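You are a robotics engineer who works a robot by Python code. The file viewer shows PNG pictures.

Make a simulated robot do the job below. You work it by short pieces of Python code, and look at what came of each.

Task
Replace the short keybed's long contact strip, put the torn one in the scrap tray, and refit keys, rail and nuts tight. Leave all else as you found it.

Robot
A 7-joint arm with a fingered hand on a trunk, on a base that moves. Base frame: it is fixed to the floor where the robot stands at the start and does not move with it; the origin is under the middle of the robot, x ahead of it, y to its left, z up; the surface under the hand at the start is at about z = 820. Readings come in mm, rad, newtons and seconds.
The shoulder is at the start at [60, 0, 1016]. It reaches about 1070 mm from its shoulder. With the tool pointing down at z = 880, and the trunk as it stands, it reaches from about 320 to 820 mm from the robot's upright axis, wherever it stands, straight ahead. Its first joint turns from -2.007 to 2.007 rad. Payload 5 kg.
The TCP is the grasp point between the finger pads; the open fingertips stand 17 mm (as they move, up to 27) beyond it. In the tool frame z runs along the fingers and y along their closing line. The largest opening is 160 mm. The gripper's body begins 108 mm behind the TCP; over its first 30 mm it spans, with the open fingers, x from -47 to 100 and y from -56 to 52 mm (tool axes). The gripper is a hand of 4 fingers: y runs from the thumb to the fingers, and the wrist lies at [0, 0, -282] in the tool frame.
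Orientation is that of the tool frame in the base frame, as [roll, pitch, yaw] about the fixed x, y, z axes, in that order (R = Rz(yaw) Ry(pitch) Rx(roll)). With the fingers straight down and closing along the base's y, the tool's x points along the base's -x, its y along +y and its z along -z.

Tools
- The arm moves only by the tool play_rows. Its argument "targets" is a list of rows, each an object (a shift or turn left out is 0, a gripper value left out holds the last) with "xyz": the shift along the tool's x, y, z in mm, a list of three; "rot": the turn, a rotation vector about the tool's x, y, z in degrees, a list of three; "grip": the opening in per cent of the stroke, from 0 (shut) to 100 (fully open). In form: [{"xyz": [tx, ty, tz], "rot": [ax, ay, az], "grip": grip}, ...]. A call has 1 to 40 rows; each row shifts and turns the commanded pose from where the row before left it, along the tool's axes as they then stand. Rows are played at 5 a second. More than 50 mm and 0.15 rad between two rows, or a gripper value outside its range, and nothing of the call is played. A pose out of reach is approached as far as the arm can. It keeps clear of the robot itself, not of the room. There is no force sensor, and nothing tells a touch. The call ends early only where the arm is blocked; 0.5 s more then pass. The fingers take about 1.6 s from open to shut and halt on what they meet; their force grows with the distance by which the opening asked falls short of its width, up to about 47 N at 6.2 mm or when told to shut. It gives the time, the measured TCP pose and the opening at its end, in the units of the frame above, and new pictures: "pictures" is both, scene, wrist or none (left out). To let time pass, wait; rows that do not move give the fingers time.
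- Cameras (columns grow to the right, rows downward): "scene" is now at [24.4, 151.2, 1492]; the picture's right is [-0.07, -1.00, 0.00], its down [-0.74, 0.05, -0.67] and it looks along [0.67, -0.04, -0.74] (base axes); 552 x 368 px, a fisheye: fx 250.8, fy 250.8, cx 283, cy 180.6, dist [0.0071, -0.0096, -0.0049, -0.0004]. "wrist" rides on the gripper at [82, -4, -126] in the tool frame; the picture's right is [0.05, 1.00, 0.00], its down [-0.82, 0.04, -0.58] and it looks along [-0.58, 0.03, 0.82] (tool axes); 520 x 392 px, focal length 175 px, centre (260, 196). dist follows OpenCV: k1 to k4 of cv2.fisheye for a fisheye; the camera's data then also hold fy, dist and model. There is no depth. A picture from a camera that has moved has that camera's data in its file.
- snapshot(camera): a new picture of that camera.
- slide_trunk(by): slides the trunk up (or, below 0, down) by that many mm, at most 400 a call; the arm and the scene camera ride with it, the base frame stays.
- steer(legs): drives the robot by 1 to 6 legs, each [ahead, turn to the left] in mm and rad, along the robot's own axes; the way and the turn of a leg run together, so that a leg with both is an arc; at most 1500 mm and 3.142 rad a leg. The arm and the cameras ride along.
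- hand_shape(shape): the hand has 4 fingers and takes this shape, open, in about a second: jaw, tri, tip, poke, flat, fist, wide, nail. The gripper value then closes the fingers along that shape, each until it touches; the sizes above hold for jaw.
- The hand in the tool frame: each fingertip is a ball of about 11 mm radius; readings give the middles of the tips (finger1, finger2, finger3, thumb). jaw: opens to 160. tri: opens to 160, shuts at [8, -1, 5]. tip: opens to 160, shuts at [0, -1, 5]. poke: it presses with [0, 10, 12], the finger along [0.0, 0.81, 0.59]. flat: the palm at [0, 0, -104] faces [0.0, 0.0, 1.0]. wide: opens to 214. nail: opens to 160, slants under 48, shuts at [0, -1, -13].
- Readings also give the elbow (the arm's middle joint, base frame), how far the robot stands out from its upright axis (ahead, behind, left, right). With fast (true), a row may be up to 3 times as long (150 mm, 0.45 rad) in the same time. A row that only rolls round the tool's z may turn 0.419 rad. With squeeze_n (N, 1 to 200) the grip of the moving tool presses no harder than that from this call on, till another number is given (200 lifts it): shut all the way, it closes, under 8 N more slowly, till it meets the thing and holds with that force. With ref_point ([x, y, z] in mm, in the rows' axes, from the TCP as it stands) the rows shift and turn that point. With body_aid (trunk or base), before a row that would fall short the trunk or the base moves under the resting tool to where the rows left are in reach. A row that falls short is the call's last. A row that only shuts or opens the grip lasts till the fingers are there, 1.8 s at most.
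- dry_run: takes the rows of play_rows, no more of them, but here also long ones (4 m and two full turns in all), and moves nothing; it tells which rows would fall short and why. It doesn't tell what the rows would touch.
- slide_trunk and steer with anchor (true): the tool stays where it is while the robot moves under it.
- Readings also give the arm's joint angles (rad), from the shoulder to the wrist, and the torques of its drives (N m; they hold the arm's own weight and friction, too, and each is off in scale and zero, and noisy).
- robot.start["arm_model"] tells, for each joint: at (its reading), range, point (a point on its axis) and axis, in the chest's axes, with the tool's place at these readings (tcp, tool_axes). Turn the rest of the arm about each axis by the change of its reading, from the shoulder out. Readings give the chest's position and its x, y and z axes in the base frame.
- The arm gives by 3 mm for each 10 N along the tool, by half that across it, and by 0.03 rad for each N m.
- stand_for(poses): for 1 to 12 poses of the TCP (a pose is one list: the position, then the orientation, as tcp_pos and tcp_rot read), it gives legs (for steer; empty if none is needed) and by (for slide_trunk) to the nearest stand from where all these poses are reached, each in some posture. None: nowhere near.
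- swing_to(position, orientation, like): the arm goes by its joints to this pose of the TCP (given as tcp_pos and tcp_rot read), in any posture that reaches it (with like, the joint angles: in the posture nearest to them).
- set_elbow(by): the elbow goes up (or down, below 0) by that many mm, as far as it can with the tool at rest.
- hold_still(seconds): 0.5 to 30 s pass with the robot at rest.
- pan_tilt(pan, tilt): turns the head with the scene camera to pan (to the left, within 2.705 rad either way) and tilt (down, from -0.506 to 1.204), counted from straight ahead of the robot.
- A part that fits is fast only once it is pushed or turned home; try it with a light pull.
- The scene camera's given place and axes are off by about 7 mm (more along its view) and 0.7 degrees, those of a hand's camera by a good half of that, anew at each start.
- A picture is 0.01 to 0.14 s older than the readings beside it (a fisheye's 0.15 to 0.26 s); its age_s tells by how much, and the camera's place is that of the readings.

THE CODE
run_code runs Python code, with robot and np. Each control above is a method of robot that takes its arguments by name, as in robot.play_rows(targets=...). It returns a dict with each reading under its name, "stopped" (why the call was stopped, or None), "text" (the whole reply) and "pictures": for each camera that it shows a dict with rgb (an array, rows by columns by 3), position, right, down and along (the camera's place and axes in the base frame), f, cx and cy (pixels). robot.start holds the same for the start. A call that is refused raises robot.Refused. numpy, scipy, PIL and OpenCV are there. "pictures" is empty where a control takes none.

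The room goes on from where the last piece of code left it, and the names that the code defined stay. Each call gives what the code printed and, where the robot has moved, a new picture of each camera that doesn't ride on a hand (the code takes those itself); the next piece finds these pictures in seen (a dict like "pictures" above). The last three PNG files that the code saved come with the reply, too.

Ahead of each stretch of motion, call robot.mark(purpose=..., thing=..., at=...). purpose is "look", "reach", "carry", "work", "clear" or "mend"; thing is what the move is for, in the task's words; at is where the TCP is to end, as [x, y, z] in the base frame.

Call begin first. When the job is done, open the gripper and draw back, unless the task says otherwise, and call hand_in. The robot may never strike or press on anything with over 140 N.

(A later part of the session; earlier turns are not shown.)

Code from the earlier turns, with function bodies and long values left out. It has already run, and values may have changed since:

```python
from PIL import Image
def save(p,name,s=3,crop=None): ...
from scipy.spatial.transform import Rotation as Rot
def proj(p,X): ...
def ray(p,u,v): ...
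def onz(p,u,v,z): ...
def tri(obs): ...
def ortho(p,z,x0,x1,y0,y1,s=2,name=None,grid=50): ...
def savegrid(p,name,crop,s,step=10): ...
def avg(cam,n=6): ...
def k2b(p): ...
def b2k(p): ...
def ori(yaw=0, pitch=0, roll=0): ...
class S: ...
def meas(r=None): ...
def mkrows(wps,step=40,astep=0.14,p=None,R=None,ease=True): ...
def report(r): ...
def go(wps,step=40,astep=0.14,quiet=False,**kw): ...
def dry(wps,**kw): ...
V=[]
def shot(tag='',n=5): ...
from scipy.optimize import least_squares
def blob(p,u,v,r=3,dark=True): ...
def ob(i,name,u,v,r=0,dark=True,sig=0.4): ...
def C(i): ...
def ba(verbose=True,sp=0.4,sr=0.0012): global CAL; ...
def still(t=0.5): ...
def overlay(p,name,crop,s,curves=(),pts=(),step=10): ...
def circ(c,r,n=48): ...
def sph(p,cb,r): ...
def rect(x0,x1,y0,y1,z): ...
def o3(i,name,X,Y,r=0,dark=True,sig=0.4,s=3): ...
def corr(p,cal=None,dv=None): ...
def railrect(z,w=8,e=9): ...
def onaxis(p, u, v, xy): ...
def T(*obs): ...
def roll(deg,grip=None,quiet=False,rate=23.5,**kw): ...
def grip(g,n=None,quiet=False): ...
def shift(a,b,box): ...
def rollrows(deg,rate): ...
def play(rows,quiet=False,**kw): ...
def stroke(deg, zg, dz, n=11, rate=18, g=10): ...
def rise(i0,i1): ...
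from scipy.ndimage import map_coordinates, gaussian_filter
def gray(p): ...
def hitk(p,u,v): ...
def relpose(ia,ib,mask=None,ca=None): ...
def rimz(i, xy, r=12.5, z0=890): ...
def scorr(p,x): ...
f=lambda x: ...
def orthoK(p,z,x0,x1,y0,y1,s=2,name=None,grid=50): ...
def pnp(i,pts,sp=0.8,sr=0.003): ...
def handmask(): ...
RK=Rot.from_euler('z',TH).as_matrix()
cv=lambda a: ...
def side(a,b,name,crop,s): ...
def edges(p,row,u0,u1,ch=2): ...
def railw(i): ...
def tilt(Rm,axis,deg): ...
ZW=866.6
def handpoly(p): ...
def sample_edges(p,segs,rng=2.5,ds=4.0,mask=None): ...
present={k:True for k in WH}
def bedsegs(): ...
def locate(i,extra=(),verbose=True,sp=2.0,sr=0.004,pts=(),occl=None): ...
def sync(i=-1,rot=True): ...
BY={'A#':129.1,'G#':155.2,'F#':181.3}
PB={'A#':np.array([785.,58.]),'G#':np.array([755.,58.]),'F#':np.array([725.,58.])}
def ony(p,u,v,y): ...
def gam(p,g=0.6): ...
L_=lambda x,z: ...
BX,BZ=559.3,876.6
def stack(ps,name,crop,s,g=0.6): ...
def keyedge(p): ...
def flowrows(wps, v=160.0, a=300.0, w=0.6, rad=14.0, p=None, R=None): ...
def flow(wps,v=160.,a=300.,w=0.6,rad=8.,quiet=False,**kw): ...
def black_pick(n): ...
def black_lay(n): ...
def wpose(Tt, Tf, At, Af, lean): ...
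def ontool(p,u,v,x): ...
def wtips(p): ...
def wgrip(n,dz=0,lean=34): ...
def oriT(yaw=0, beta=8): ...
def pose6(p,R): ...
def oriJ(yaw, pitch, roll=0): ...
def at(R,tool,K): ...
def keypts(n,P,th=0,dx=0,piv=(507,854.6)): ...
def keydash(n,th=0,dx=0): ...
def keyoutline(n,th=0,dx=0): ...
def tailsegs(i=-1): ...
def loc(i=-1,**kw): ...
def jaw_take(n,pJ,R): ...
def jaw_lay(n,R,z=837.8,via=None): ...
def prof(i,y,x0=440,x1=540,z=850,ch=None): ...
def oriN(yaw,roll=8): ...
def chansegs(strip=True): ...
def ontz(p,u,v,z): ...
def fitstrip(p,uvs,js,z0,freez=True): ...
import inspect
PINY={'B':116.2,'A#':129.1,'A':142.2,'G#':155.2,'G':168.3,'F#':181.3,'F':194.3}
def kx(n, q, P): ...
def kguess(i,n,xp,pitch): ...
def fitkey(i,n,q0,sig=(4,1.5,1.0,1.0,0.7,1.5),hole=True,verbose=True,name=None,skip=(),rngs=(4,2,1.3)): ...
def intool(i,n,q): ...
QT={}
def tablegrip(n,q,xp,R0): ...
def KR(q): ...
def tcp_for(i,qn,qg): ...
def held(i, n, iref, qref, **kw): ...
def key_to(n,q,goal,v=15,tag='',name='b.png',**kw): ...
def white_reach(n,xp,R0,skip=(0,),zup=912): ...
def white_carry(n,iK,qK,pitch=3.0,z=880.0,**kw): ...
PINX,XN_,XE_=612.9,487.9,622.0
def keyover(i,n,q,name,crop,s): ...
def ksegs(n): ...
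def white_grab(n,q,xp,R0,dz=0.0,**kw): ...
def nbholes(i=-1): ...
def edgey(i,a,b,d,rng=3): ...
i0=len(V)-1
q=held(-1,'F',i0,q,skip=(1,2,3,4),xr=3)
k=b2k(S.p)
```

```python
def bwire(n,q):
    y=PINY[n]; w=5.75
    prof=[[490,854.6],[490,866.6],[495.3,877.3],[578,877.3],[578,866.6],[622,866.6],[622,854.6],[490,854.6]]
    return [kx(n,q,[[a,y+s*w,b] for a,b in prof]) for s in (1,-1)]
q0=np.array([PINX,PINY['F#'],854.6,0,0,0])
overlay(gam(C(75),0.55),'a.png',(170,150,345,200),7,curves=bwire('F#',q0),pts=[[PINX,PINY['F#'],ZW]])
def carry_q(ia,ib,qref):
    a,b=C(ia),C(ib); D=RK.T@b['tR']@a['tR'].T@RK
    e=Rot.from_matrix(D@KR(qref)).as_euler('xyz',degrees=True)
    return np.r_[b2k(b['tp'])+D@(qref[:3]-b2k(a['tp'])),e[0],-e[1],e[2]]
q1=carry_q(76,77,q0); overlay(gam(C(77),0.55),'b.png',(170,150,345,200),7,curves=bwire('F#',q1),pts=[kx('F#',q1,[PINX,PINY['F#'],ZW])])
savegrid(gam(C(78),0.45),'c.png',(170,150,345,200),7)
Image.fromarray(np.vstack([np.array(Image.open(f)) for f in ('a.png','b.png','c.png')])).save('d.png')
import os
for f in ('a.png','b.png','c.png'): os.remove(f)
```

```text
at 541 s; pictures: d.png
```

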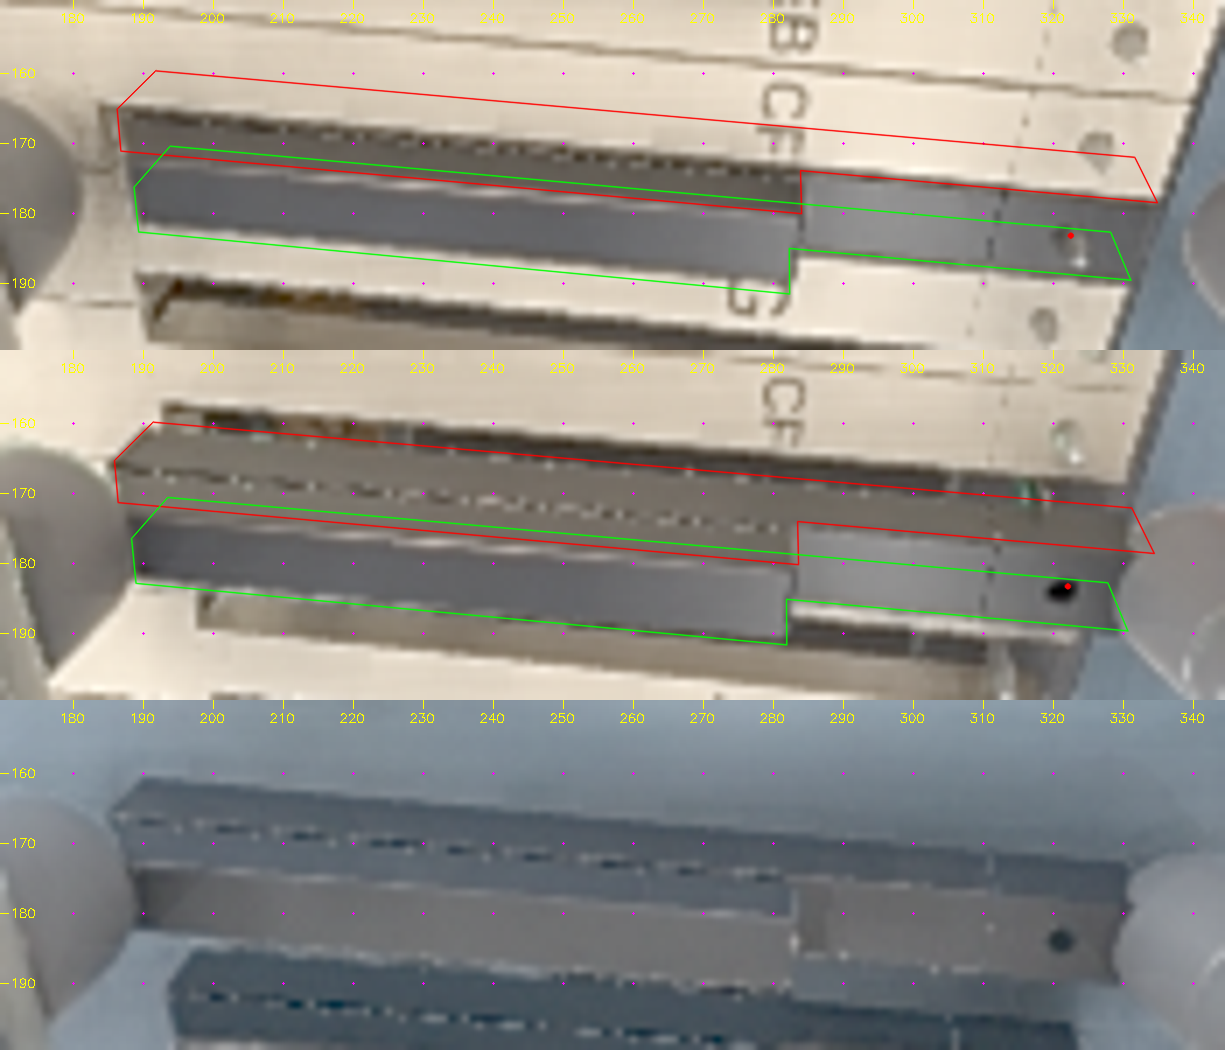

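```python
WB,WT=5.9,4.75
def bsegs(n):
    y=PINY[n]
    return [([494,y+WB,854.6],[612,y+WB,854.6]),([499,y-WT,877.3],[575,y-WT,877.3]),([499,y+WT,877.3],[575,y+WT,877.3]),
            ([583,y-WB,866.6],[617,y-WB,866.6]),([583,y+WB,866.6],[617,y+WB,866.6]),([490,y+WB,856],[490,y+WB,865]),([578,y-WT+1,877.3],[578,y+WT-1,877.3]),([622,y-WB+2,866.6],[622,y+WB-2,866.6])]
def absedges(p,A,B,rng,ds,thr=0.6):
    g=np.sqrt(p['rgb'].astype(float))*16; ts=np.arange(-rng-1.5,rng+1.51,0.1); n=max(2,int(np.linalg.norm(B-A)/ds)); out=[]
    for s in (np.arange(n)+.5)/n:
        X=k2b(A+(B-A)*s); uv=proj(p,X); t=proj(p,X+k2b(B-A)/np.linalg.norm(B-A))-uv; t/=np.linalg.norm(t); nn=np.array([-t[1],t[0]])
        sc=0
        for c in range(3):
            pr=np.mean([map_coordinates(g[...,c],[uv[1]+ts*nn[1]+w*t[1],uv[0]+ts*nn[0]+w*t[0]],order=1) for w in np.linspace(-1,1,5)*ds/2],0); sc=sc+(gaussian_filter(pr,6,order=1)*10)**2
        sc=np.sqrt(sc/3); m=np.argmax(sc[15:-15])+15
        if sc[m]<3 or m in (15,len(ts)-16): continue
        out.append((s,uv+ts[m]*nn,nn))
    return out
def fitblack(i,n,q0,sig=(3,2,2,2.5,0.8,1.0),use=(0,1,2,3,4,5,6),hole=True,rngs=(2.5,1.5,1.0),name=None):
    p=C(i); q=np.array(q0,float); q0=q.copy(); sig=np.array(sig); H=[PINX,PINY[n],ZW]; sg=bsegs(n)
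    for rng in rngs:
        X=[];U=[];N=[];J=[]
        for j in use:
            a,b=map(np.array,sg[j])
            for s,u,nn in absedges(p,kx(n,q,a),kx(n,q,b),rng,7 if j<5 else 2.5): X.append(a+(b-a)*s);U.append(u);N.append(nn);J.append(j)
        X,U,N,J=map(np.array,(X,U,N,J))
        if hole: hu=np.array(blob(p,*proj(p,k2b(kx(n,q,H))),4))
        f=lambda q:np.r_[((proj(p,k2b(kx(n,q,X)))-U)*N).sum(1)/0.3,(proj(p,k2b(kx(n,q,H)))-hu)/0.12 if hole else [],(q-q0)/sig]
        s=least_squares(f,q,loss='soft_l1'); q=s.x
    r=s.fun[:len(J)]*0.3
    print(V[i]['tag'],'mouth',q[:3].round(2),'rpy',q[3:].round(2),'front foot',kx(n,q,[490,PINY[n],854.6]).round(2),{int(j):(int((J==j).sum()),float(r[J==j].mean().round(2))) for j in set(J)},(s.fun[len(J):len(J)+2]*0.12).round(2) if hole else '')
    if name:
        y=PINY[n]; cs=[kx(n,q,[[490,y+s*WB,866.6],[490,y+s*WB,854.6],[622,y+s*WB,854.6],[622,y+s*WB,866.6],[578,y+s*WB,866.6],[578,y+s*WT,877.3],[495.3,y+s*WT,877.3],[490,y+s*WB,866.6]]) for s in (1,-1)]
        overlay(gam(p,0.55),name,(165,135,350,215),7,curves=cs,pts=[kx(n,q,H)])
    return q
def btool(i,n,q):
    p=C(i); T=lambda P:(p['tR'].T@(k2b(kx(n,q,P))-p['tp'])).round(2)
    return T([PINX,PINY[n],ZW]),T([490,PINY[n],ZW]),T([495.3,PINY[n],877.3])
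for n,io,ig,iu,idn,ir in (('F#',75,76,77,78,79),('G#',68,69,70,71,72),('A#',57,58,63,65,66)):
    qn=np.array([PINX,PINY[n],854.6,0,0,0])
    fitblack(io,n,qn,use=(1,2,3,6,7),hole=False,sig=(3,2,0.3,1,0.2,1))
    q=fitblack(iu,n,carry_q(ig,iu,qn),use=(1,2,3,4,5,6)); print('   ',*btool(iu,n,q))
    q=fitblack(idn,n,carry_q(iu,idn,q)); print('   ',*btool(idn,n,q))
    q=fitblack(ir,n,q,name='b%d.png'%ir,use=(0,1,2,3,4,5,6,7)); print('   ',*btool(ir,n,q)); QT[n]=q
```

```text
F# open mouth [613.91 179.88 855.06] rpy [-5.37  0.08  0.09] front foot [491.01 179.68 854.9 ] {1: (10, -0.02), 2: (10, 0.05), 3: (4, -0.1), 6: (3, 0.31), 7: (3, -0.36)} 
F# up mouth [612.58 181.93 873.27] rpy [ 4.66 -0.29 -0.67] front foot [489.69 183.37 873.89] {1: (10, -0.05), 2: (9, -0.01), 3: (4, -0.02), 4: (3, -0.02), 5: (3, 0.01), 6: (3, -0.12)} [0.03 0.07]
    [-2.15 54.29  6.01] [ -0.82 -68.07  17.37] [ -1.79 -63.79   6.26]
F# down mouth [727.2  112.03 822.75] rpy [-3.49 -1.45 89.01] front foot [725.07 -10.81 825.86] {0: (16, 0.09), 1: (4, -0.69), 2: (9, 0.13), 3: (4, -0.13), 4: (4, -0.04), 5: (3, 0.03), 6: (2, -0.29)} [ 0.12 -0.13]
    [-2.12 54.28  6.28] [  0.33 -68.33  14.31] [  0.9  -63.73   3.3 ]
F# rel mouth [727.48 111.38 818.84] rpy [-3.98 -1.93 88.94] front foot [725.21 -11.43 822.97] {0: (16, 0.08), 1: (6, -0.33), 2: (10, 0.22), 3: (2, 0.06), 4: (4, -0.19), 5: (3, 0.05), 6: (3, -0.19), 7: (1, -0.12)} [ 0.12 -0.2 ]
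    [-2.14 54.11 10.18] [  0.22 -68.57  17.07] [  0.9  -63.86   6.12]
G# open mouth [614.   153.36 854.89] rpy [-6.17  0.08 -0.06] front foot [491.1  153.48 854.72] {1: (10, -0.01), 2: (10, 0.03), 3: (4, -0.12), 6: (3, 0.25), 7: (3, -0.29)} 
G# up mouth [610.72 155.56 874.91] rpy [0.05 0.39 0.26] front foot [487.82 155.01 874.07] {1: (7, 0.16), 2: (8, -0.04), 3: (2, -1.19), 4: (3, -0.01), 5: (3, 0.0), 6: (2, 0.06)} [-0.03  0.11]
    [ 0.14 53.38  2.7 ] [ -0.4  -68.82  15.75] [ -0.38 -64.69   4.55]
G# down mouth [756.01 111.31 823.62] rpy [-4.21 -0.63 89.43] front foot [754.8  -11.57 824.98] {0: (16, 0.09), 1: (5, -0.51), 2: (8, 0.22), 3: (3, -0.18), 4: (4, -0.02), 5: (3, 0.04), 6: (3, -0.28)} [ 0.16 -0.22]
    [-0.87 54.53  5.17] [  1.15 -68.    14.56] [  1.83 -63.52   3.51]
G# rel mouth [755.98 111.97 820.71] rpy [-4.48 -1.41 89.49] front foot [754.88 -10.89 823.74] {0: (16, 0.08), 1: (4, -0.25), 2: (9, 0.15), 3: (3, -0.16), 4: (4, -0.14), 5: (3, 0.04), 6: (3, -0.26), 7: (3, -0.18)} [ 0.23 -0.09]
    [-0.55 55.94  7.04] [  1.11 -66.74  14.15] [  1.87 -62.06   3.19]
A# open mouth [614.07 128.15 854.75] rpy [-4.27  0.02 -0.28] front foot [491.17 128.75 854.71] {1: (10, -0.07), 2: (10, 0.08), 3: (4, -0.04), 6: (2, 0.37), 7: (3, 0.0)} 
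A# l mouth [612.92 129.17 872.91] rpy [-3.03 -1.34 -1.17] front foot [490.08 131.67 875.78] {1: (10, -0.12), 2: (9, 0.18), 3: (4, 0.45), 4: (4, -0.42), 5: (3, -0.0), 6: (3, -0.05)} [ 0.03 -0.03]
    [-0.88 55.16  5.91] [  1.65 -67.38  14.92] [  2.14 -62.87   3.87]
A# down mouth [787.06 111.59 823.7 ] rpy [-3.92 -1.08 89.2 ] front foot [785.34 -11.27 826.02] {0: (16, 0.05), 1: (10, -0.28), 2: (8, 0.34), 3: (4, 0.36), 4: (4, -0.07), 5: (3, 0.09), 6: (2, 0.07)} [ 0.03 -0.25]
    [-0.35 54.96  5.68] [  1.81 -67.6   14.49] [  2.47 -63.07   3.46]
A# rel mouth [787.33 111.43 820.81] rpy [-3.88 -1.7  89.09] front foot [785.38 -11.4  824.45] {0: (16, 0.08), 1: (10, -0.28), 2: (10, 0.29), 3: (3, 0.24), 4: (4, -0.08), 5: (3, 0.1), 6: (3, -0.06)} [ 0.09 -0.15]
    [-0.65 55.09  8.63] [  1.86 -67.56  15.99] [  2.49 -62.9    5.02]
at 541 s; pictures: b79.png, b72.png, b66.png
```

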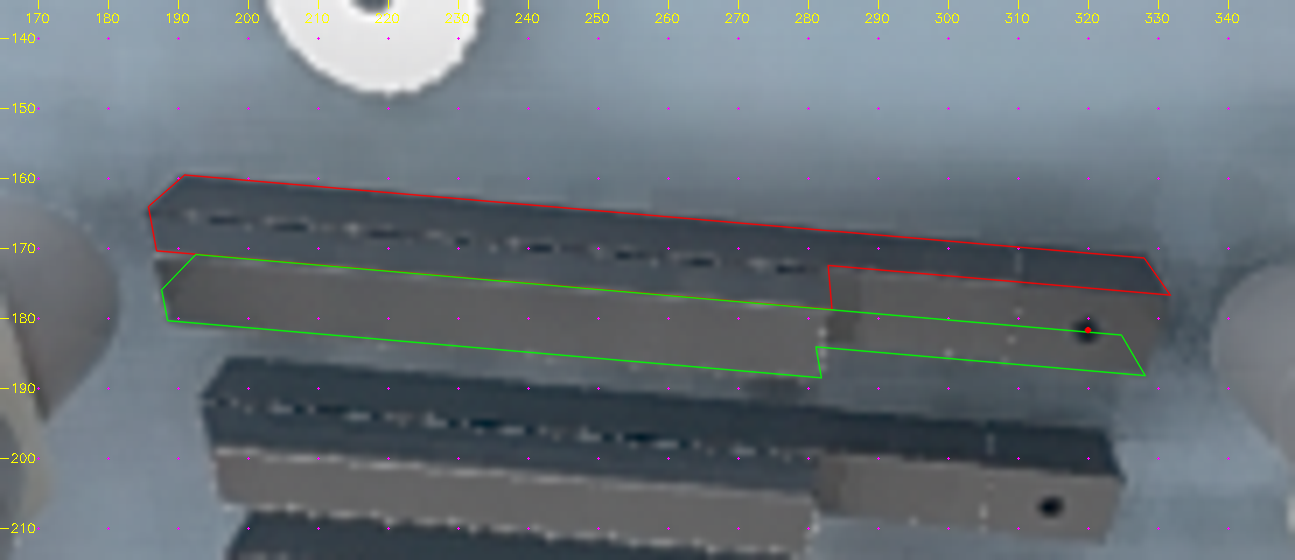

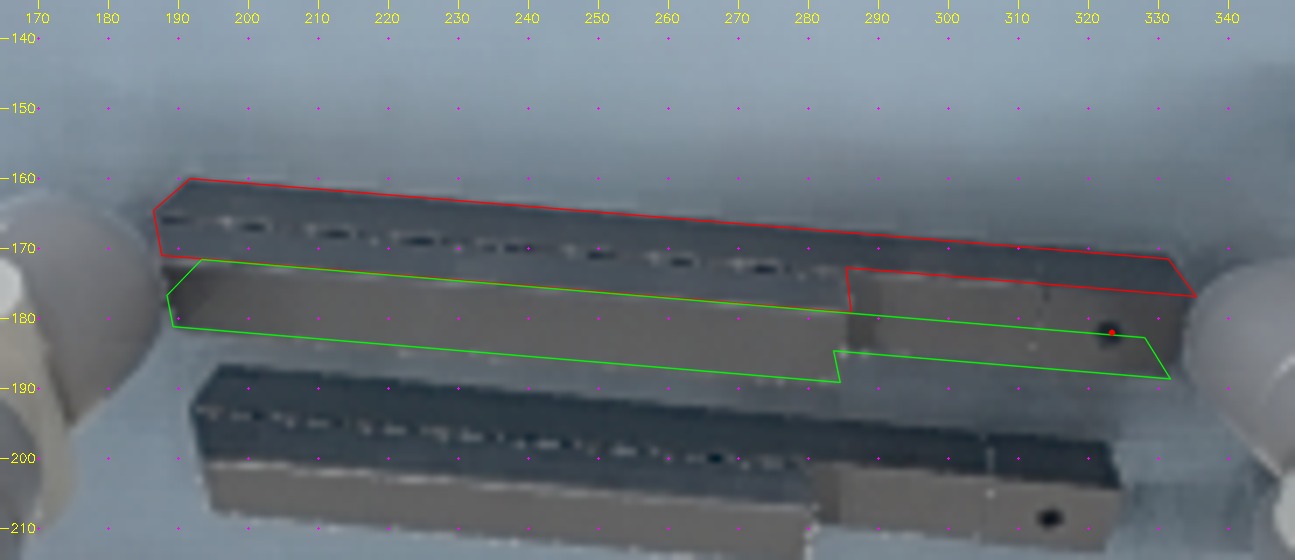

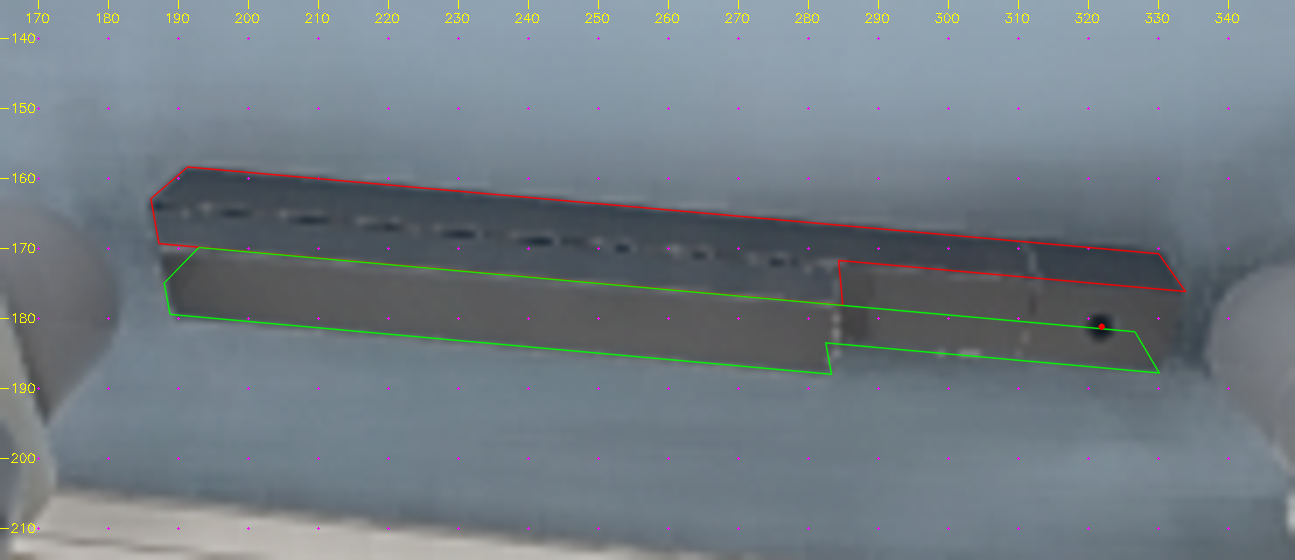

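```python
BM=np.array([5.9,4.75,877.3,490,578,622,495.3])
def bsegs(n,m=None):
    WB,WT,ZB,X0,X1,X2,X3=BM if m is None else m; y=PINY[n]
    return [([494,y+WB,854.6],[612,y+WB,854.6]),([499,y-WT,ZB],[575,y-WT,ZB]),([499,y+WT,ZB],[575,y+WT,ZB]),
            ([583,y-WB,866.6],[617,y-WB,866.6]),([583,y+WB,866.6],[617,y+WB,866.6]),([X0,y+WB,856],[X0,y+WB,865]),([X1,y-WT+1,ZB],[X1,y+WT-1,ZB]),([X2,y-WB+2,866.6],[X2,y+WB-2,866.6])]
import io,contextlib
data=[]
for n,io_,ir in (('F#',75,79),('G#',68,72),('A#',57,66)):
    qn=np.array([PINX,PINY[n],854.6,0,0,0])
    for i,q0,use,hl in ((io_,qn,(1,2,3,6,7),False),(ir,QT[n],(0,1,2,3,4,5,6,7),True)):
        with contextlib.redirect_stdout(io.StringIO()): q=fitblack(i,n,q0,use=use,hole=hl,sig=(3,2,0.3,1,0.2,1) if not hl else (3,2,2,2.5,0.8,1.0))
        p=C(i); sg=bsegs(n); F=[(j,s,u,nn) for j in use for s,u,nn in absedges(p,kx(n,q,sg[j][0]),kx(n,q,sg[j][1]),1.3,7 if j<5 else 2.5)]
        hu=np.array(blob(p,*proj(p,k2b(kx(n,q,[PINX,PINY[n],ZW]))),4)) if hl else None
        pr=(qn,np.array([0.4,0.3,0.3,0.3,0.1,0.2])) if not hl else (np.r_[q[:2],821.8,0,0,q[5]],np.array([5,5,0.8,0.3,0.25,3]))
        data.append((p,n,q,F,hu,pr))
def ff(x):
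    m=x[:7]; out=[(m-BM)/2]
    for k,(p,n,q,F,hu,pr) in enumerate(data):
        q=x[7+6*k:13+6*k]; sg=bsegs(n,m); X=np.array([np.array(sg[j][0])*(1-s)+np.array(sg[j][1])*s for j,s,u,nn in F])
        out.append(((proj(p,k2b(kx(n,q,X)))-[f[2] for f in F])*[f[3] for f in F]).sum(1)/0.3)
        if hu is not None: out.append((proj(p,k2b(kx(n,q,[PINX,PINY[n],ZW])))-hu)/0.12)
        out.append((q-pr[0])/pr[1])
    return np.concatenate(out)
s=least_squares(ff,np.r_[BM,np.concatenate([d[5][0] for d in data])],loss='soft_l1'); print(s.x[:7].round(2)); print(s.x[7:].reshape(-1,6).round(2)); BM=s.x[:7].copy()
for n,io_,ig,iu,idn,ir in (('F#',75,76,77,78,79),('G#',68,69,70,71,72),('A#',57,58,63,65,66)):
    qn=np.array([PINX,PINY[n],854.6,0,0,0])
    fitblack(io_,n,qn,use=(1,2,3,6,7),hole=False,sig=(3,2,0.3,1,0.2,1))
    q=fitblack(iu,n,carry_q(ig,iu,qn),use=(1,2,3,4,5,6),sig=(3,2,2,2,0.4,1)); print('   ',*btool(iu,n,q))
    q=fitblack(idn,n,carry_q(iu,idn,q),sig=(3,2,2,2,0.4,1)); print('   ',*btool(idn,n,q))
    q=fitblack(ir,n,np.r_[q[:2],821.8,0,0,q[5]],use=(0,1,2,3,4,5,6,7),sig=(3,2,2,2,0.4,1)); print('   ',*btool(ir,n,q)); QT[n]=q
```

```text
[  5.97   5.21 875.28 488.66 578.98 622.87 495.3 ]
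[[613.18 180.82 855.05   0.08   0.01   0.04]
 [726.18 111.28 820.21  -0.22  -0.08  90.19]
 [613.12 154.67 855.03   0.01   0.03  -0.11]
 [755.22 111.91 820.93  -0.39  -0.19  90.43]
 [613.16 128.93 854.71   0.11   0.03  -0.08]
 [786.23 111.44 821.73  -0.26  -0.15  90.21]]
F# open mouth [613.16 180.61 854.8 ] rpy [0.07 0.13 0.08] front foot [490.26 180.43 854.51] {1: (10, 0.09), 2: (10, -0.06), 3: (4, -0.11), 6: (3, 0.33), 7: (3, -0.32)} 
F# up mouth [611.97 181.92 876.61] rpy [-0.75  1.39  0.56] front foot [489.11 180.71 873.64] {1: (10, -0.08), 2: (8, -0.08), 3: (4, -0.71), 4: (3, 0.37), 5: (3, 0.05), 6: (3, 0.17)} [-0.03  0.9 ]
    [-1.04 53.02  2.74] [ -2.35 -68.96  17.68] [ -2.2  -65.     6.41]
F# down mouth [725.94 111.96 824.04] rpy [-0.06  0.21 90.22] front foot [726.42 -10.93 823.59] {0: (16, -0.01), 1: (4, -0.62), 2: (9, 0.01), 3: (4, 0.05), 4: (4, 0.28), 5: (3, 0.0), 6: (3, -0.2)} [0.08 0.07]
    [-1.57 53.74  5.01] [ -1.74 -68.61  16.58] [ -1.69 -64.34   5.43]
F# rel mouth [726.26 111.32 820.12] rpy [-0.49 -0.21 90.15] front foot [726.58 -11.58 820.57] {0: (16, -0.01), 1: (9, -0.26), 2: (10, 0.03), 3: (2, 0.24), 4: (4, 0.16), 5: (3, 0.02), 6: (3, -0.15)} [0.04 0.03]
    [-1.64 53.56  8.91] [ -1.89 -68.89  19.46] [ -1.73 -64.53   8.35]
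G# open mouth [613.2  154.28 854.76] rpy [-0.29  0.13 -0.15] front foot [490.3  154.59 854.48] {1: (10, 0.11), 2: (10, -0.09), 3: (4, -0.15), 6: (3, 0.25), 7: (3, -0.27)} 
G# up mouth [610.72 155.08 874.33] rpy [-1.15 -0.68  0.68] front foot [487.83 153.63 875.78] {1: (6, 0.08), 2: (8, -0.05), 3: (2, -0.81), 4: (3, 0.08), 5: (3, -0.04), 6: (3, -0.15)} [0.03 0.01]
    [-0.09 53.66  3.26] [ -1.52 -68.76  14.03] [ -1.24 -64.42   2.91]
G# down mouth [755.21 111.29 824.13] rpy [-0.75  0.48 90.34] front foot [755.93 -11.6  823.09] {0: (16, 0.01), 1: (5, -0.3), 2: (9, -0.02), 3: (3, -0.03), 4: (4, 0.34), 5: (3, 0.07), 6: (3, 0.03)} [ 0. -0.]
    [-0.79 54.22  4.65] [ -0.71 -68.12  16.44] [ -0.58 -63.87   5.28]
G# rel mouth [755.51 112.   820.39] rpy [-0.75 -0.47 90.32] front foot [756.19 -10.9  821.4 ] {0: (16, -0.04), 1: (4, -0.03), 2: (9, -0.05), 3: (1, 0.18), 4: (4, 0.19), 5: (3, -0.02), 6: (3, 0.04), 7: (3, 0.5)} [-0.12  0.02]
    [-0.85 55.78  7.34] [ -0.98 -66.78  16.47] [ -0.83 -62.29   5.4 ]
A# open mouth [613.64 128.86 854.58] rpy [ 0.78  0.04 -0.26] front foot [490.74 129.41 854.48] {1: (10, 0.07), 2: (10, -0.07), 3: (4, -0.01), 6: (2, 0.04), 7: (2, -0.03)} 
A# l mouth [612.96 130.76 873.82] rpy [2.22 0.37 0.03] front foot [490.06 130.69 873.02] {1: (10, -0.07), 2: (9, 0.06), 3: (4, 0.27), 4: (4, -0.16), 5: (3, 0.02), 6: (3, 0.08)} [-0.02 -0.01]
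    [-0.38 54.74  5.03] [ -0.44 -67.51  17.68] [ -0.81 -63.34   6.5 ]
A# down mouth [786.02 111.6  824.81] rpy [-0.73  0.53 90.31] front foot [786.68 -11.29 823.68] {0: (16, -0.03), 1: (10, -0.18), 2: (9, 0.06), 3: (3, 0.45), 4: (4, 0.3), 5: (3, 0.04), 6: (3, 0.02)} [0.01 0.02]
    [ 0.03 54.52  4.57] [ -0.2  -67.77  16.82] [ -0.03 -63.56   5.65]
A# rel mouth [786.25 111.44 821.85] rpy [-0.64 -0.15 90.23] front foot [786.74 -11.46 822.17] {0: (16, 0.0), 1: (10, -0.12), 2: (10, 0.05), 3: (2, 0.07), 4: (4, 0.23), 5: (3, 0.04), 6: (3, 0.12), 7: (1, -0.39)} [0.07 0.03]
    [-0.24 54.67  7.59] [ -0.17 -67.77  18.27] [ -0.03 -63.42   7.15]
at 541 s; pictures: none, as the robot has not moved
```

```python
def fitblack(i,n,q0,name=None,_f=fitblack,**kw):
    q=_f(i,n,q0,**kw)
    if name:
        WB,WT,ZB,X0,X1,X2,X3=BM; y=PINY[n]
        cs=[kx(n,q,[[X0,y+s*WB,866.6],[X0,y+s*WB,854.6],[X2,y+s*WB,854.6],[X2,y+s*WB,866.6],[X1,y+s*WB,866.6],[X1,y+s*WT,ZB],[X3,y+s*WT,ZB],[X0,y+s*WB,866.6]]) for s in (1,-1)]
        overlay(gam(C(i),0.55),name,(165,125,350,215),7,curves=cs,pts=[kx(n,q,[PINX,y,ZW])])
    return q
def bgrip(n,q,tl=1.0,dz=0.0):
    # TCP pose for the end-to-end pinch on a black key at pose q
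    R=RK@KR(q)@RK.T@tilt(ori(-90),[0,1,0],tl); return kx(n,q,[556.5,PINY[n],873.9+dz]),R
def black_reach(n,via=(),zup=915):
    q0=QT[n].copy(); q0[2]=821.8; q0[3:5]=0; pt,Rt=bgrip(n,q0); k=b2k(S.p); print(pt.round(1))
    robot.mark(purpose='reach',thing='black key '+n,at=list(k2b(pt)))
    wps=([dict(p=[k[0],k[1],zup],v=110)] if k[2]<zup-5 else [])+list(via)+[dict(p=[pt[0],pt[1],905],R=Rt),dict(p=pt+[0,0,18],v=90)]; wps[0]['g']=89
    flow(wps,v=230,a=300,w=0.72,rad=10)
    shot(n+' t pre',6)
    return fitblack(-1,n,q0,use=(0,1,2,3,4,5,6,7),sig=(4,4,2,0.5,0.3,1),rngs=(3.5,1.5,1.0),name='a.png')
S.last=robot.hand_shape(shape='tip'); S.p,S.R=meas()
q=black_reach('F#',via=[dict(p=[660,122,922],R=ori(-90))])
```

```text
[726.4  54.9 841.1]
t 550.5 K [725.4  56.  857.5] err [-1.   1.1 -1.6] rot err [ 0.34  0.17 -0.23] w 141.7 stop None q [0.12, 1.143, 1.26, 1.21, -1.613, 1.766, -1.475]
F# t pre mouth [725.93 111.54 820.02] rpy [-0.49 -0.76 89.92] front foot [725.75 -11.35 821.64] {0: (16, -0.05), 1: (4, -0.26), 2: (9, 0.04), 3: (2, 0.15), 4: (4, 0.24), 5: (3, -0.04), 6: (3, -0.16), 7: (3, 0.65)} [-0.14  0.02]
at 550 s; pictures: scene, a.png
```

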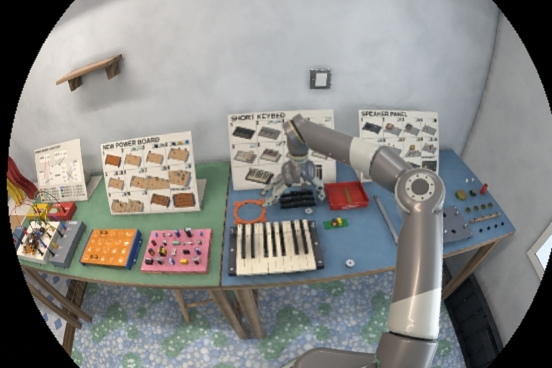

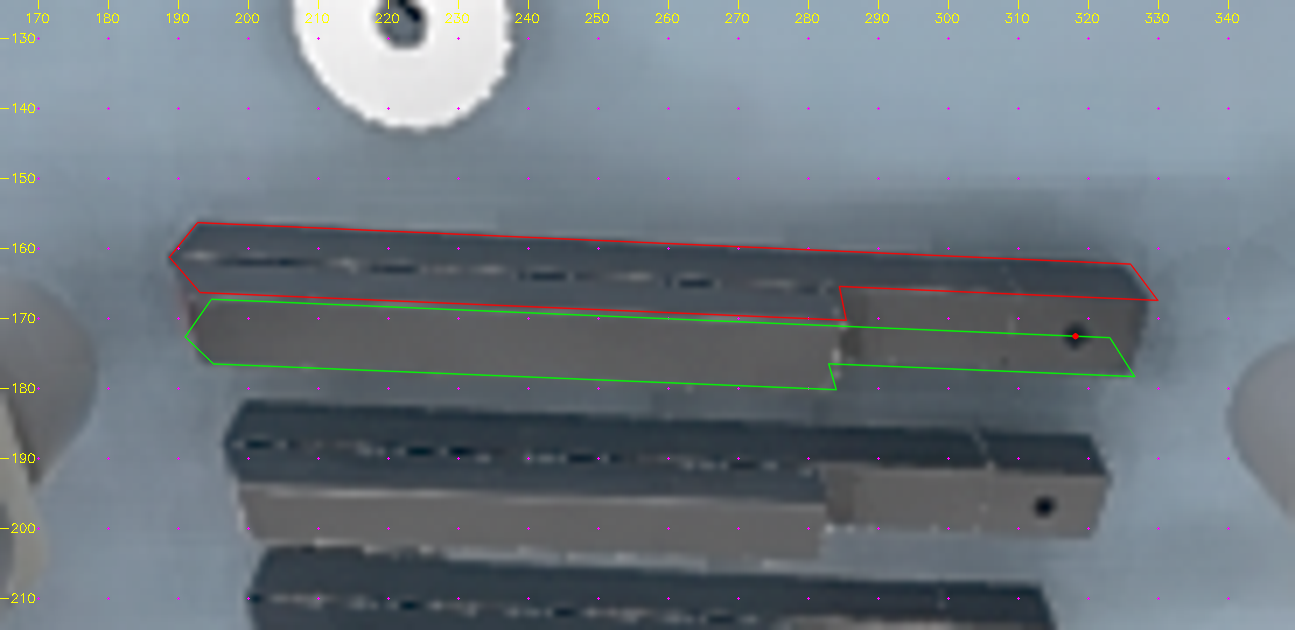

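```python
def black_down(n,q):
    sync(-1,rot=True); q1=np.r_[q[:2],0.5*(q[2]+kx(n,q,[490,PINY[n],854.6])[2])+0.3,0,0,q[5]+0.1]; q1[0]+=0.15
    pt,Rt=bgrip(n,q1); print(pt.round(1))
    flow([dict(p=pt,R=Rt)],v=30,a=100)
    shot(n+' t open',6); q=fitblack(-1,n,q1,use=(0,1,2,3,4,5,6,7),sig=(3,3,1.5,0.5,0.2,1),name='a.png'); print(*btool(-1,n,q),S.last['fingertips']); return q
q=black_down('F#',q)
```

```text
[726.1  55.1 840.4]
t 551.8 K [726.2  53.8 840.4] err [ 0.1 -1.4 -0. ] rot err [-0.12 -0.29  0.47] w 141.7 stop None q [0.124, 1.157, 1.248, 1.23, -1.62, 1.731, -1.454]
F# t open mouth [725.69 110.87 819.93] rpy [-0.48 -0.17 90.16] front foot [726.04 -12.03 820.31] {0: (16, -0.04), 1: (6, -0.37), 2: (10, 0.05), 3: (4, 0.0), 4: (4, 0.27), 5: (3, -0.06), 6: (3, -0.37), 7: (1, 0.83)} [0.02 0.07]
[ 0.15 57.29  7.35] [  0.85 -65.59   9.38] [  0.86 -60.47  -1.41] [[30.4, 124.0, -14.6], [-0.5, 82.0, 6.8], [-30.0, 125.4, -14.9], [-0.6, -83.9, 4.2]]
at 552 s; pictures: scene, a.png
```

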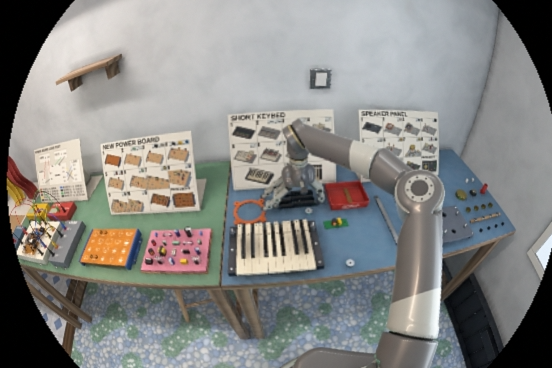

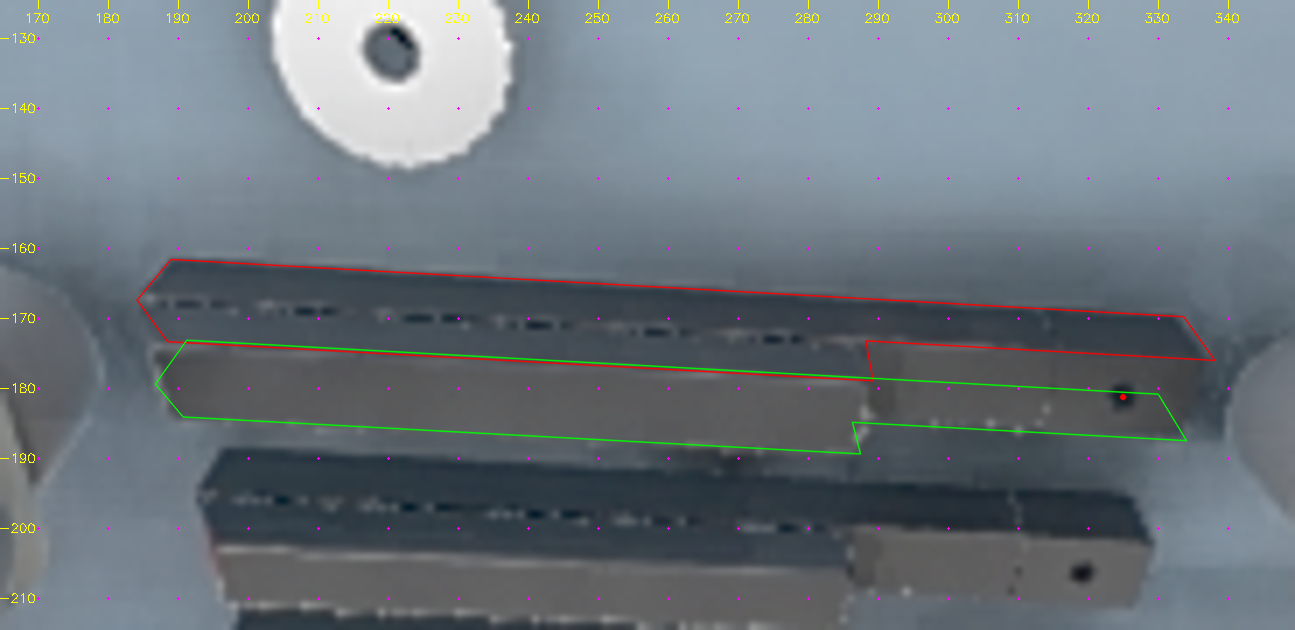

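```python
def black_grab(n,q,dtilt=0.0,dp=(0,0,0)):
    k=b2k(S.p); rows,_,_=mkrows([dict(p=k+np.array(dp,float),R=tilt(S.R,[1,0,0],dtilt),g=83)])
    r=play(rows+[{'grip':74}]+[{}]*2,squeeze_n=12); print(r['fingertips'])
    shot(n+' t grip',5); q1=fitblack(-1,n,q,sig=(3,3,1.5,1.5,0.3,1)); print(*btool(-1,n,q1))
    k=b2k(S.p); robot.mark(purpose='carry',thing='black key '+n,at=list(k2b([556.5,PINY[n],880])))
    flow([dict(p=k+[0,0,24])],v=30,a=80)
    shot(n+' t up',6); q2=fitblack(-1,n,carry_q(len(V)-2,len(V)-1,q1),sig=(2,2,1.5,2,0.3,1),name='a.png'); print(*btool(-1,n,q2),S.last['fingertips']); return q2
qb=black_grab('F#',q,dtilt=0.5,dp=(-0.3,0.5,-0.7)); ib=len(V)-1
```

```text
t 553.5 K [726.9  55.1 839.8] err [ 1.1 -0.5  0.1] rot err [-0.39 -0.34  0.36] w 128.0 stop None q [0.127, 1.159, 1.251, 1.236, -1.618, 1.726, -1.449]
[[30.2, 102.0, 0.3], [-0.2, 73.4, 6.9], [-29.2, 103.9, 1.2], [0.4, -76.2, 5.2]]
F# t grip mouth [727.06 111.24 820.54] rpy [-0.28 -0.33 89.98] front foot [727.02 -11.66 821.26] {0: (16, 0.0), 1: (8, -0.62), 2: (9, 0.11), 3: (4, 0.14), 4: (4, 0.33), 5: (3, 0.04), 6: (3, -0.07)} [ 0.04 -0.  ]
[-0.44 56.3   6.38] [  0.4  -66.59   7.58] [  0.35 -61.39  -3.17]
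t 555.2 K [727.   57.  863.7] err [ 1.2  1.3 -0. ] rot err [-0.16 -0.29  0.47] w 132.1 stop None q [0.119, 1.124, 1.25, 1.208, -1.593, 1.759, -1.485]
F# t up mouth [728.93 111.83 840.44] rpy [ 0.59 -1.38 88.6 ] front foot [725.92 -11.   843.4 ] {0: (16, 0.03), 1: (10, -0.37), 2: (10, 0.17), 3: (4, 0.08), 4: (4, 0.23), 5: (3, 0.07), 6: (2, -1.09)} [0.41 0.04]
[-2.44 55.25 10.64] [  1.6  -67.58   9.08] [  1.26 -62.15  -1.55] [[30.1, 95.0, 3.7], [0.2, 70.4, 7.8], [-30.1, 93.6, 3.9], [0.3, -74.3, 5.9]]
at 555 s; pictures: scene, a.png
```

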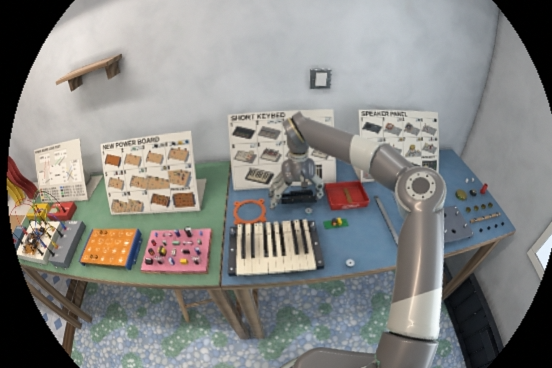

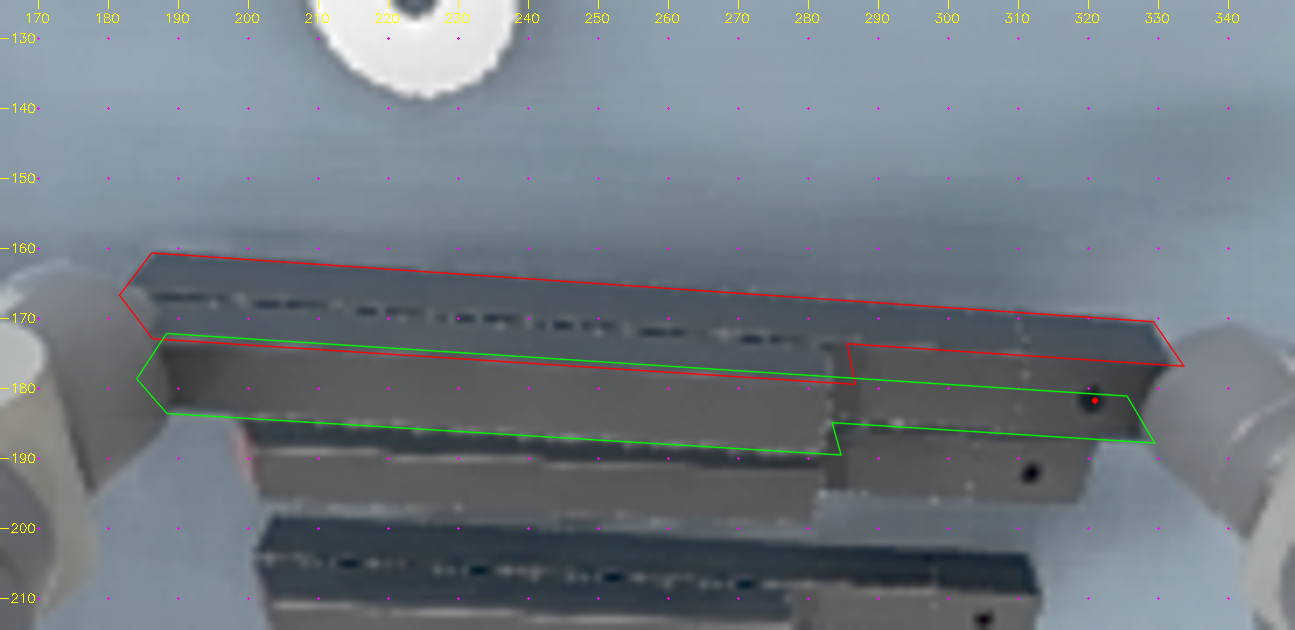

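```python
for j,i in enumerate((-3,-2,-1,78)): savegrid(gam(V[i],0.45),'t%d.png'%j,(165,152,350,198),7)
Image.fromarray(np.vstack([np.array(Image.open('t%d.png'%j)) for j in range(4)])).save('d.png')
for j in range(4): os.remove('t%d.png'%j)
```

```text
at 555 s; pictures: d.png
```

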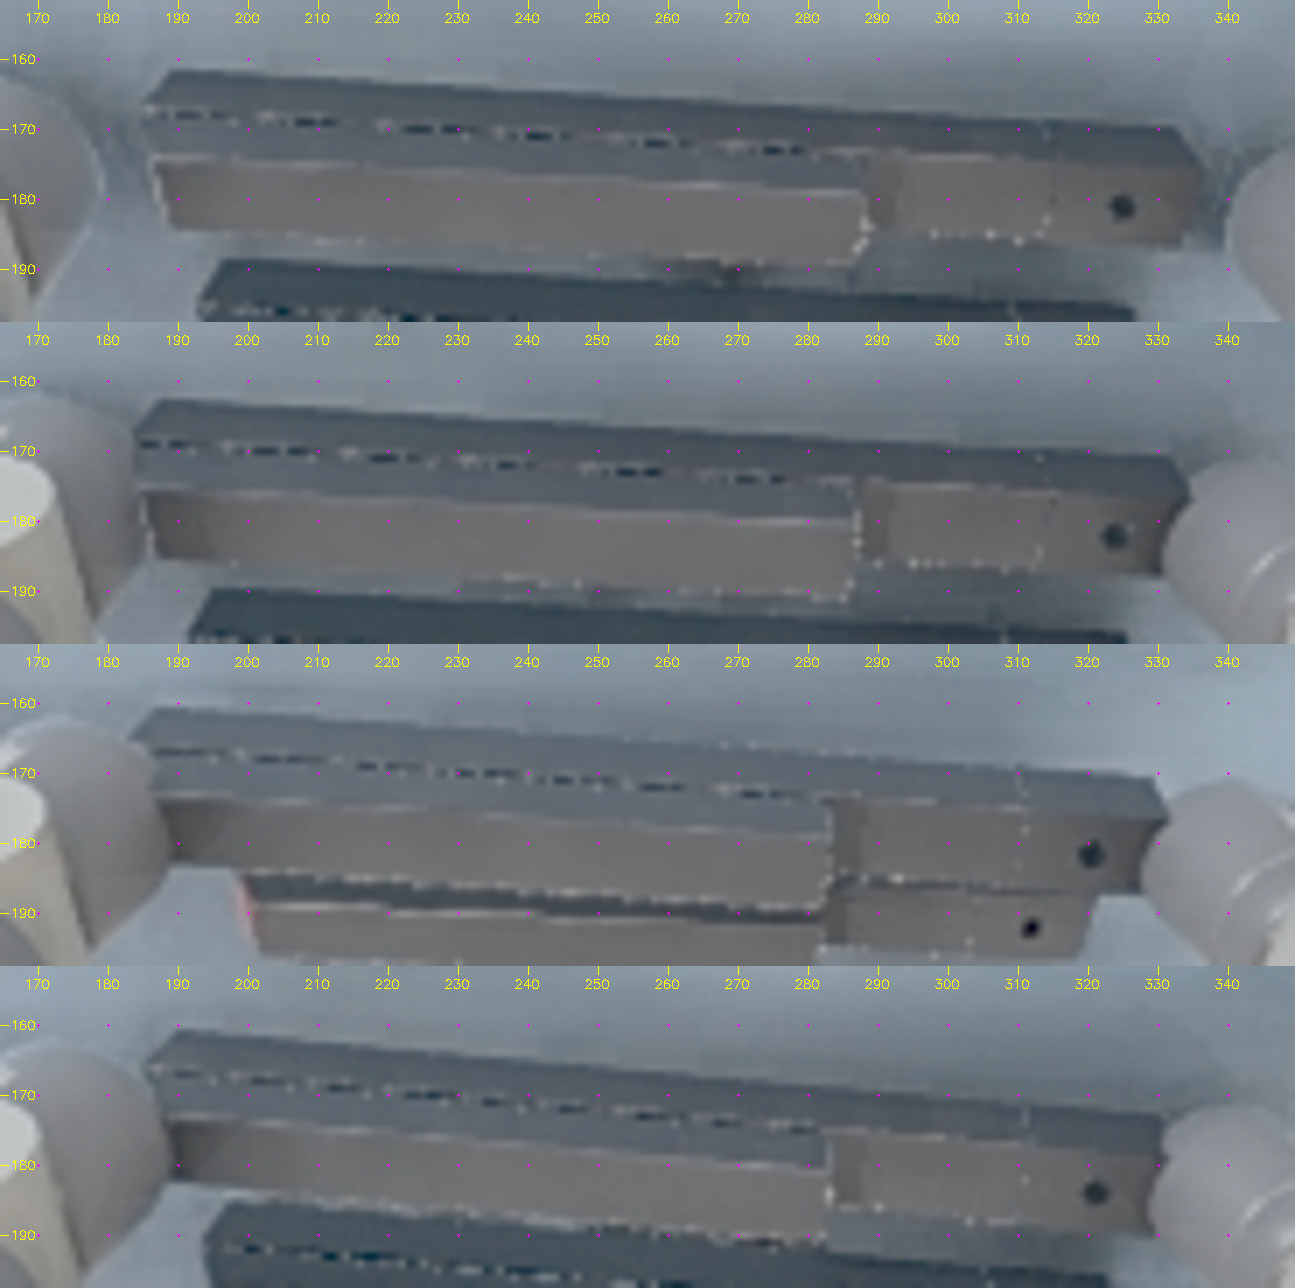

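```python
still(1.2); shot('F# t up2',6)
for i in (-2,-1): print(blob(V[i],320.5,181.6,4),keyedge(V[i]),V[i]['tips'][[1,3]].tolist())
for j,i in enumerate((-2,-1)): savegrid(gam(V[i],0.45),'t%d.png'%j,(165,152,350,198),7)
Image.fromarray(np.vstack([np.array(Image.open('t%d.png'%j)) for j in range(2)])).save('d.png')
for j in range(2): os.remove('t%d.png'%j)
```

```text
t 556.4 K [727.   56.9 863.5] err [ 1.2  1.2 -0.2] rot err [-0.16 -0.29  0.47] w 132.1 stop None q [0.119, 1.124, 1.25, 1.208, -1.595, 1.759, -1.485]
(np.float64(320.45675954592366), np.float64(181.63577571379426)) [np.float64(183.3), np.float64(191.45)] [[0.2, 70.4, 7.8], [0.3, -74.3, 5.9]]
(np.float64(320.4499620139512), np.float64(181.56845546423557)) [np.float64(183.25), np.float64(191.45)] [[0.2, 70.4, 7.8], [0.3, -74.3, 5.9]]
at 556 s; pictures: scene, d.png
```

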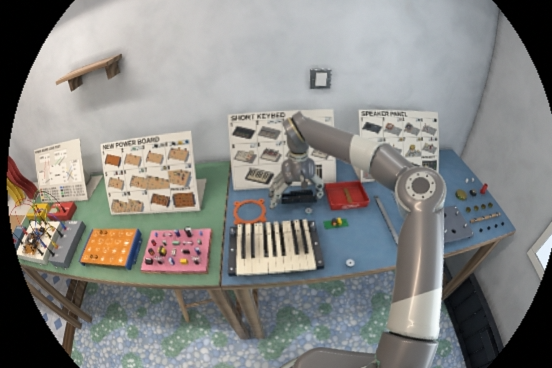

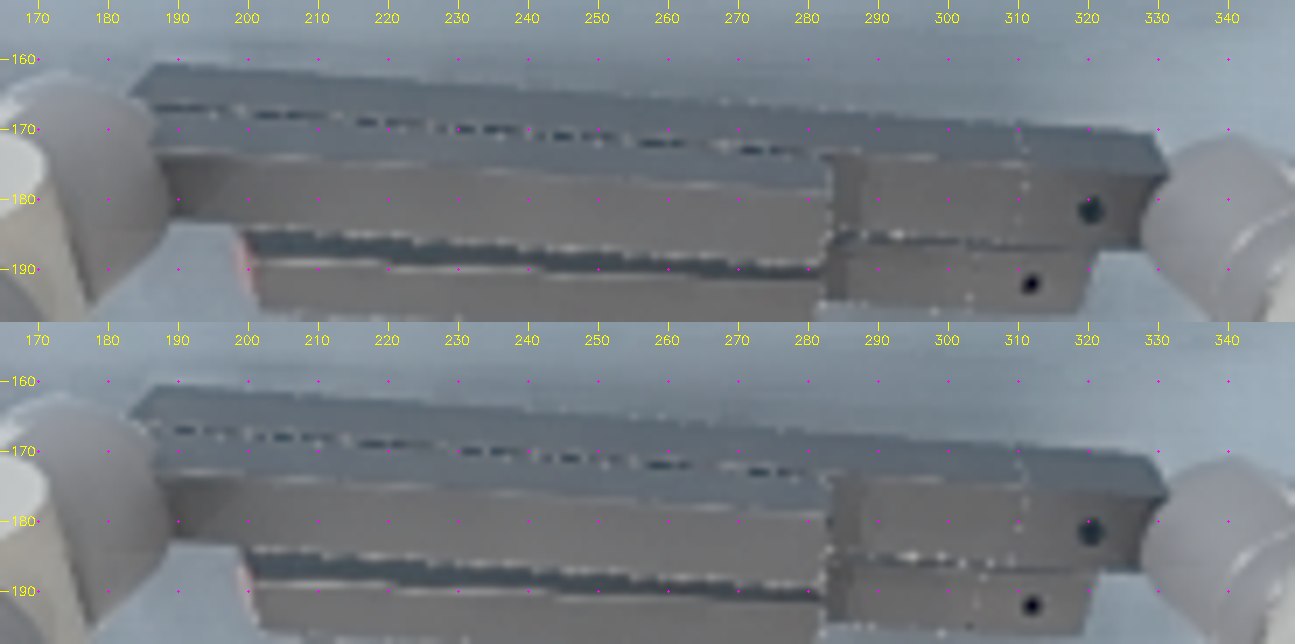

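```python
_bs=bsegs
def bsegs(n,m=None):
    s=_bs(n,m); s[5]=([s[5][0][0],s[5][0][1],855.6],[s[5][0][0],s[5][0][1],862.0]); return s
def bmulti(i,n,q0,use=(0,1,2,3,4,5,6),name='a.png',sig=(3,3,3,2,1.0,1)):
    # start from a few guesses along the key and in height, keep the one that explains the picture best
    best=None; p=C(i); sg=bsegs(n)
    for dx in (0,-1.5,-3,1.5):
        for dz in (0,-2,-4):
            qq=q0.copy(); qq[:3]+=KR(q0)@[dx,0,dz]+b2k(ray(p,260,178))*0
            with contextlib.redirect_stdout(io.StringIO()): q=fitblack(i,n,qq,use=use,sig=sig)
            sc=0
            for j in use:
                E=absedges(p,kx(n,q,sg[j][0]),kx(n,q,sg[j][1]),0.7,7 if j<5 else 2.5); sc+=len(E)*(3 if j>4 else 1)
            h=proj(p,k2b(kx(n,q,[PINX,PINY[n],ZW]))); sc-=20*np.linalg.norm(np.array(blob(p,*h,4))-h)
            if best is None or sc>best[0]: best=(sc,q)
    q=fitblack(i,n,best[1],use=use,sig=sig,name=name); print(round(best[0],1),*btool(i,n,q)); return q
ib=len(V)-1; qb=bmulti(ib,'F#',carry_q(ib-3,ib,q))
```

```text
F# t up2 mouth [727.14 110.61 843.47] rpy [-0.12  1.53 90.14] front foot [727.44 -12.25 840.19] {0: (16, 0.06), 1: (10, -0.58), 2: (8, 0.2), 3: (4, 0.04), 4: (3, 0.25), 5: (2, 0.21), 6: (2, 0.08)} [0.02 0.05]
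47.2 [-0.53 53.49  7.41] [  0.23 -69.31  12.12] [  0.17 -64.43   1.22]
at 556 s; pictures: a.png
```

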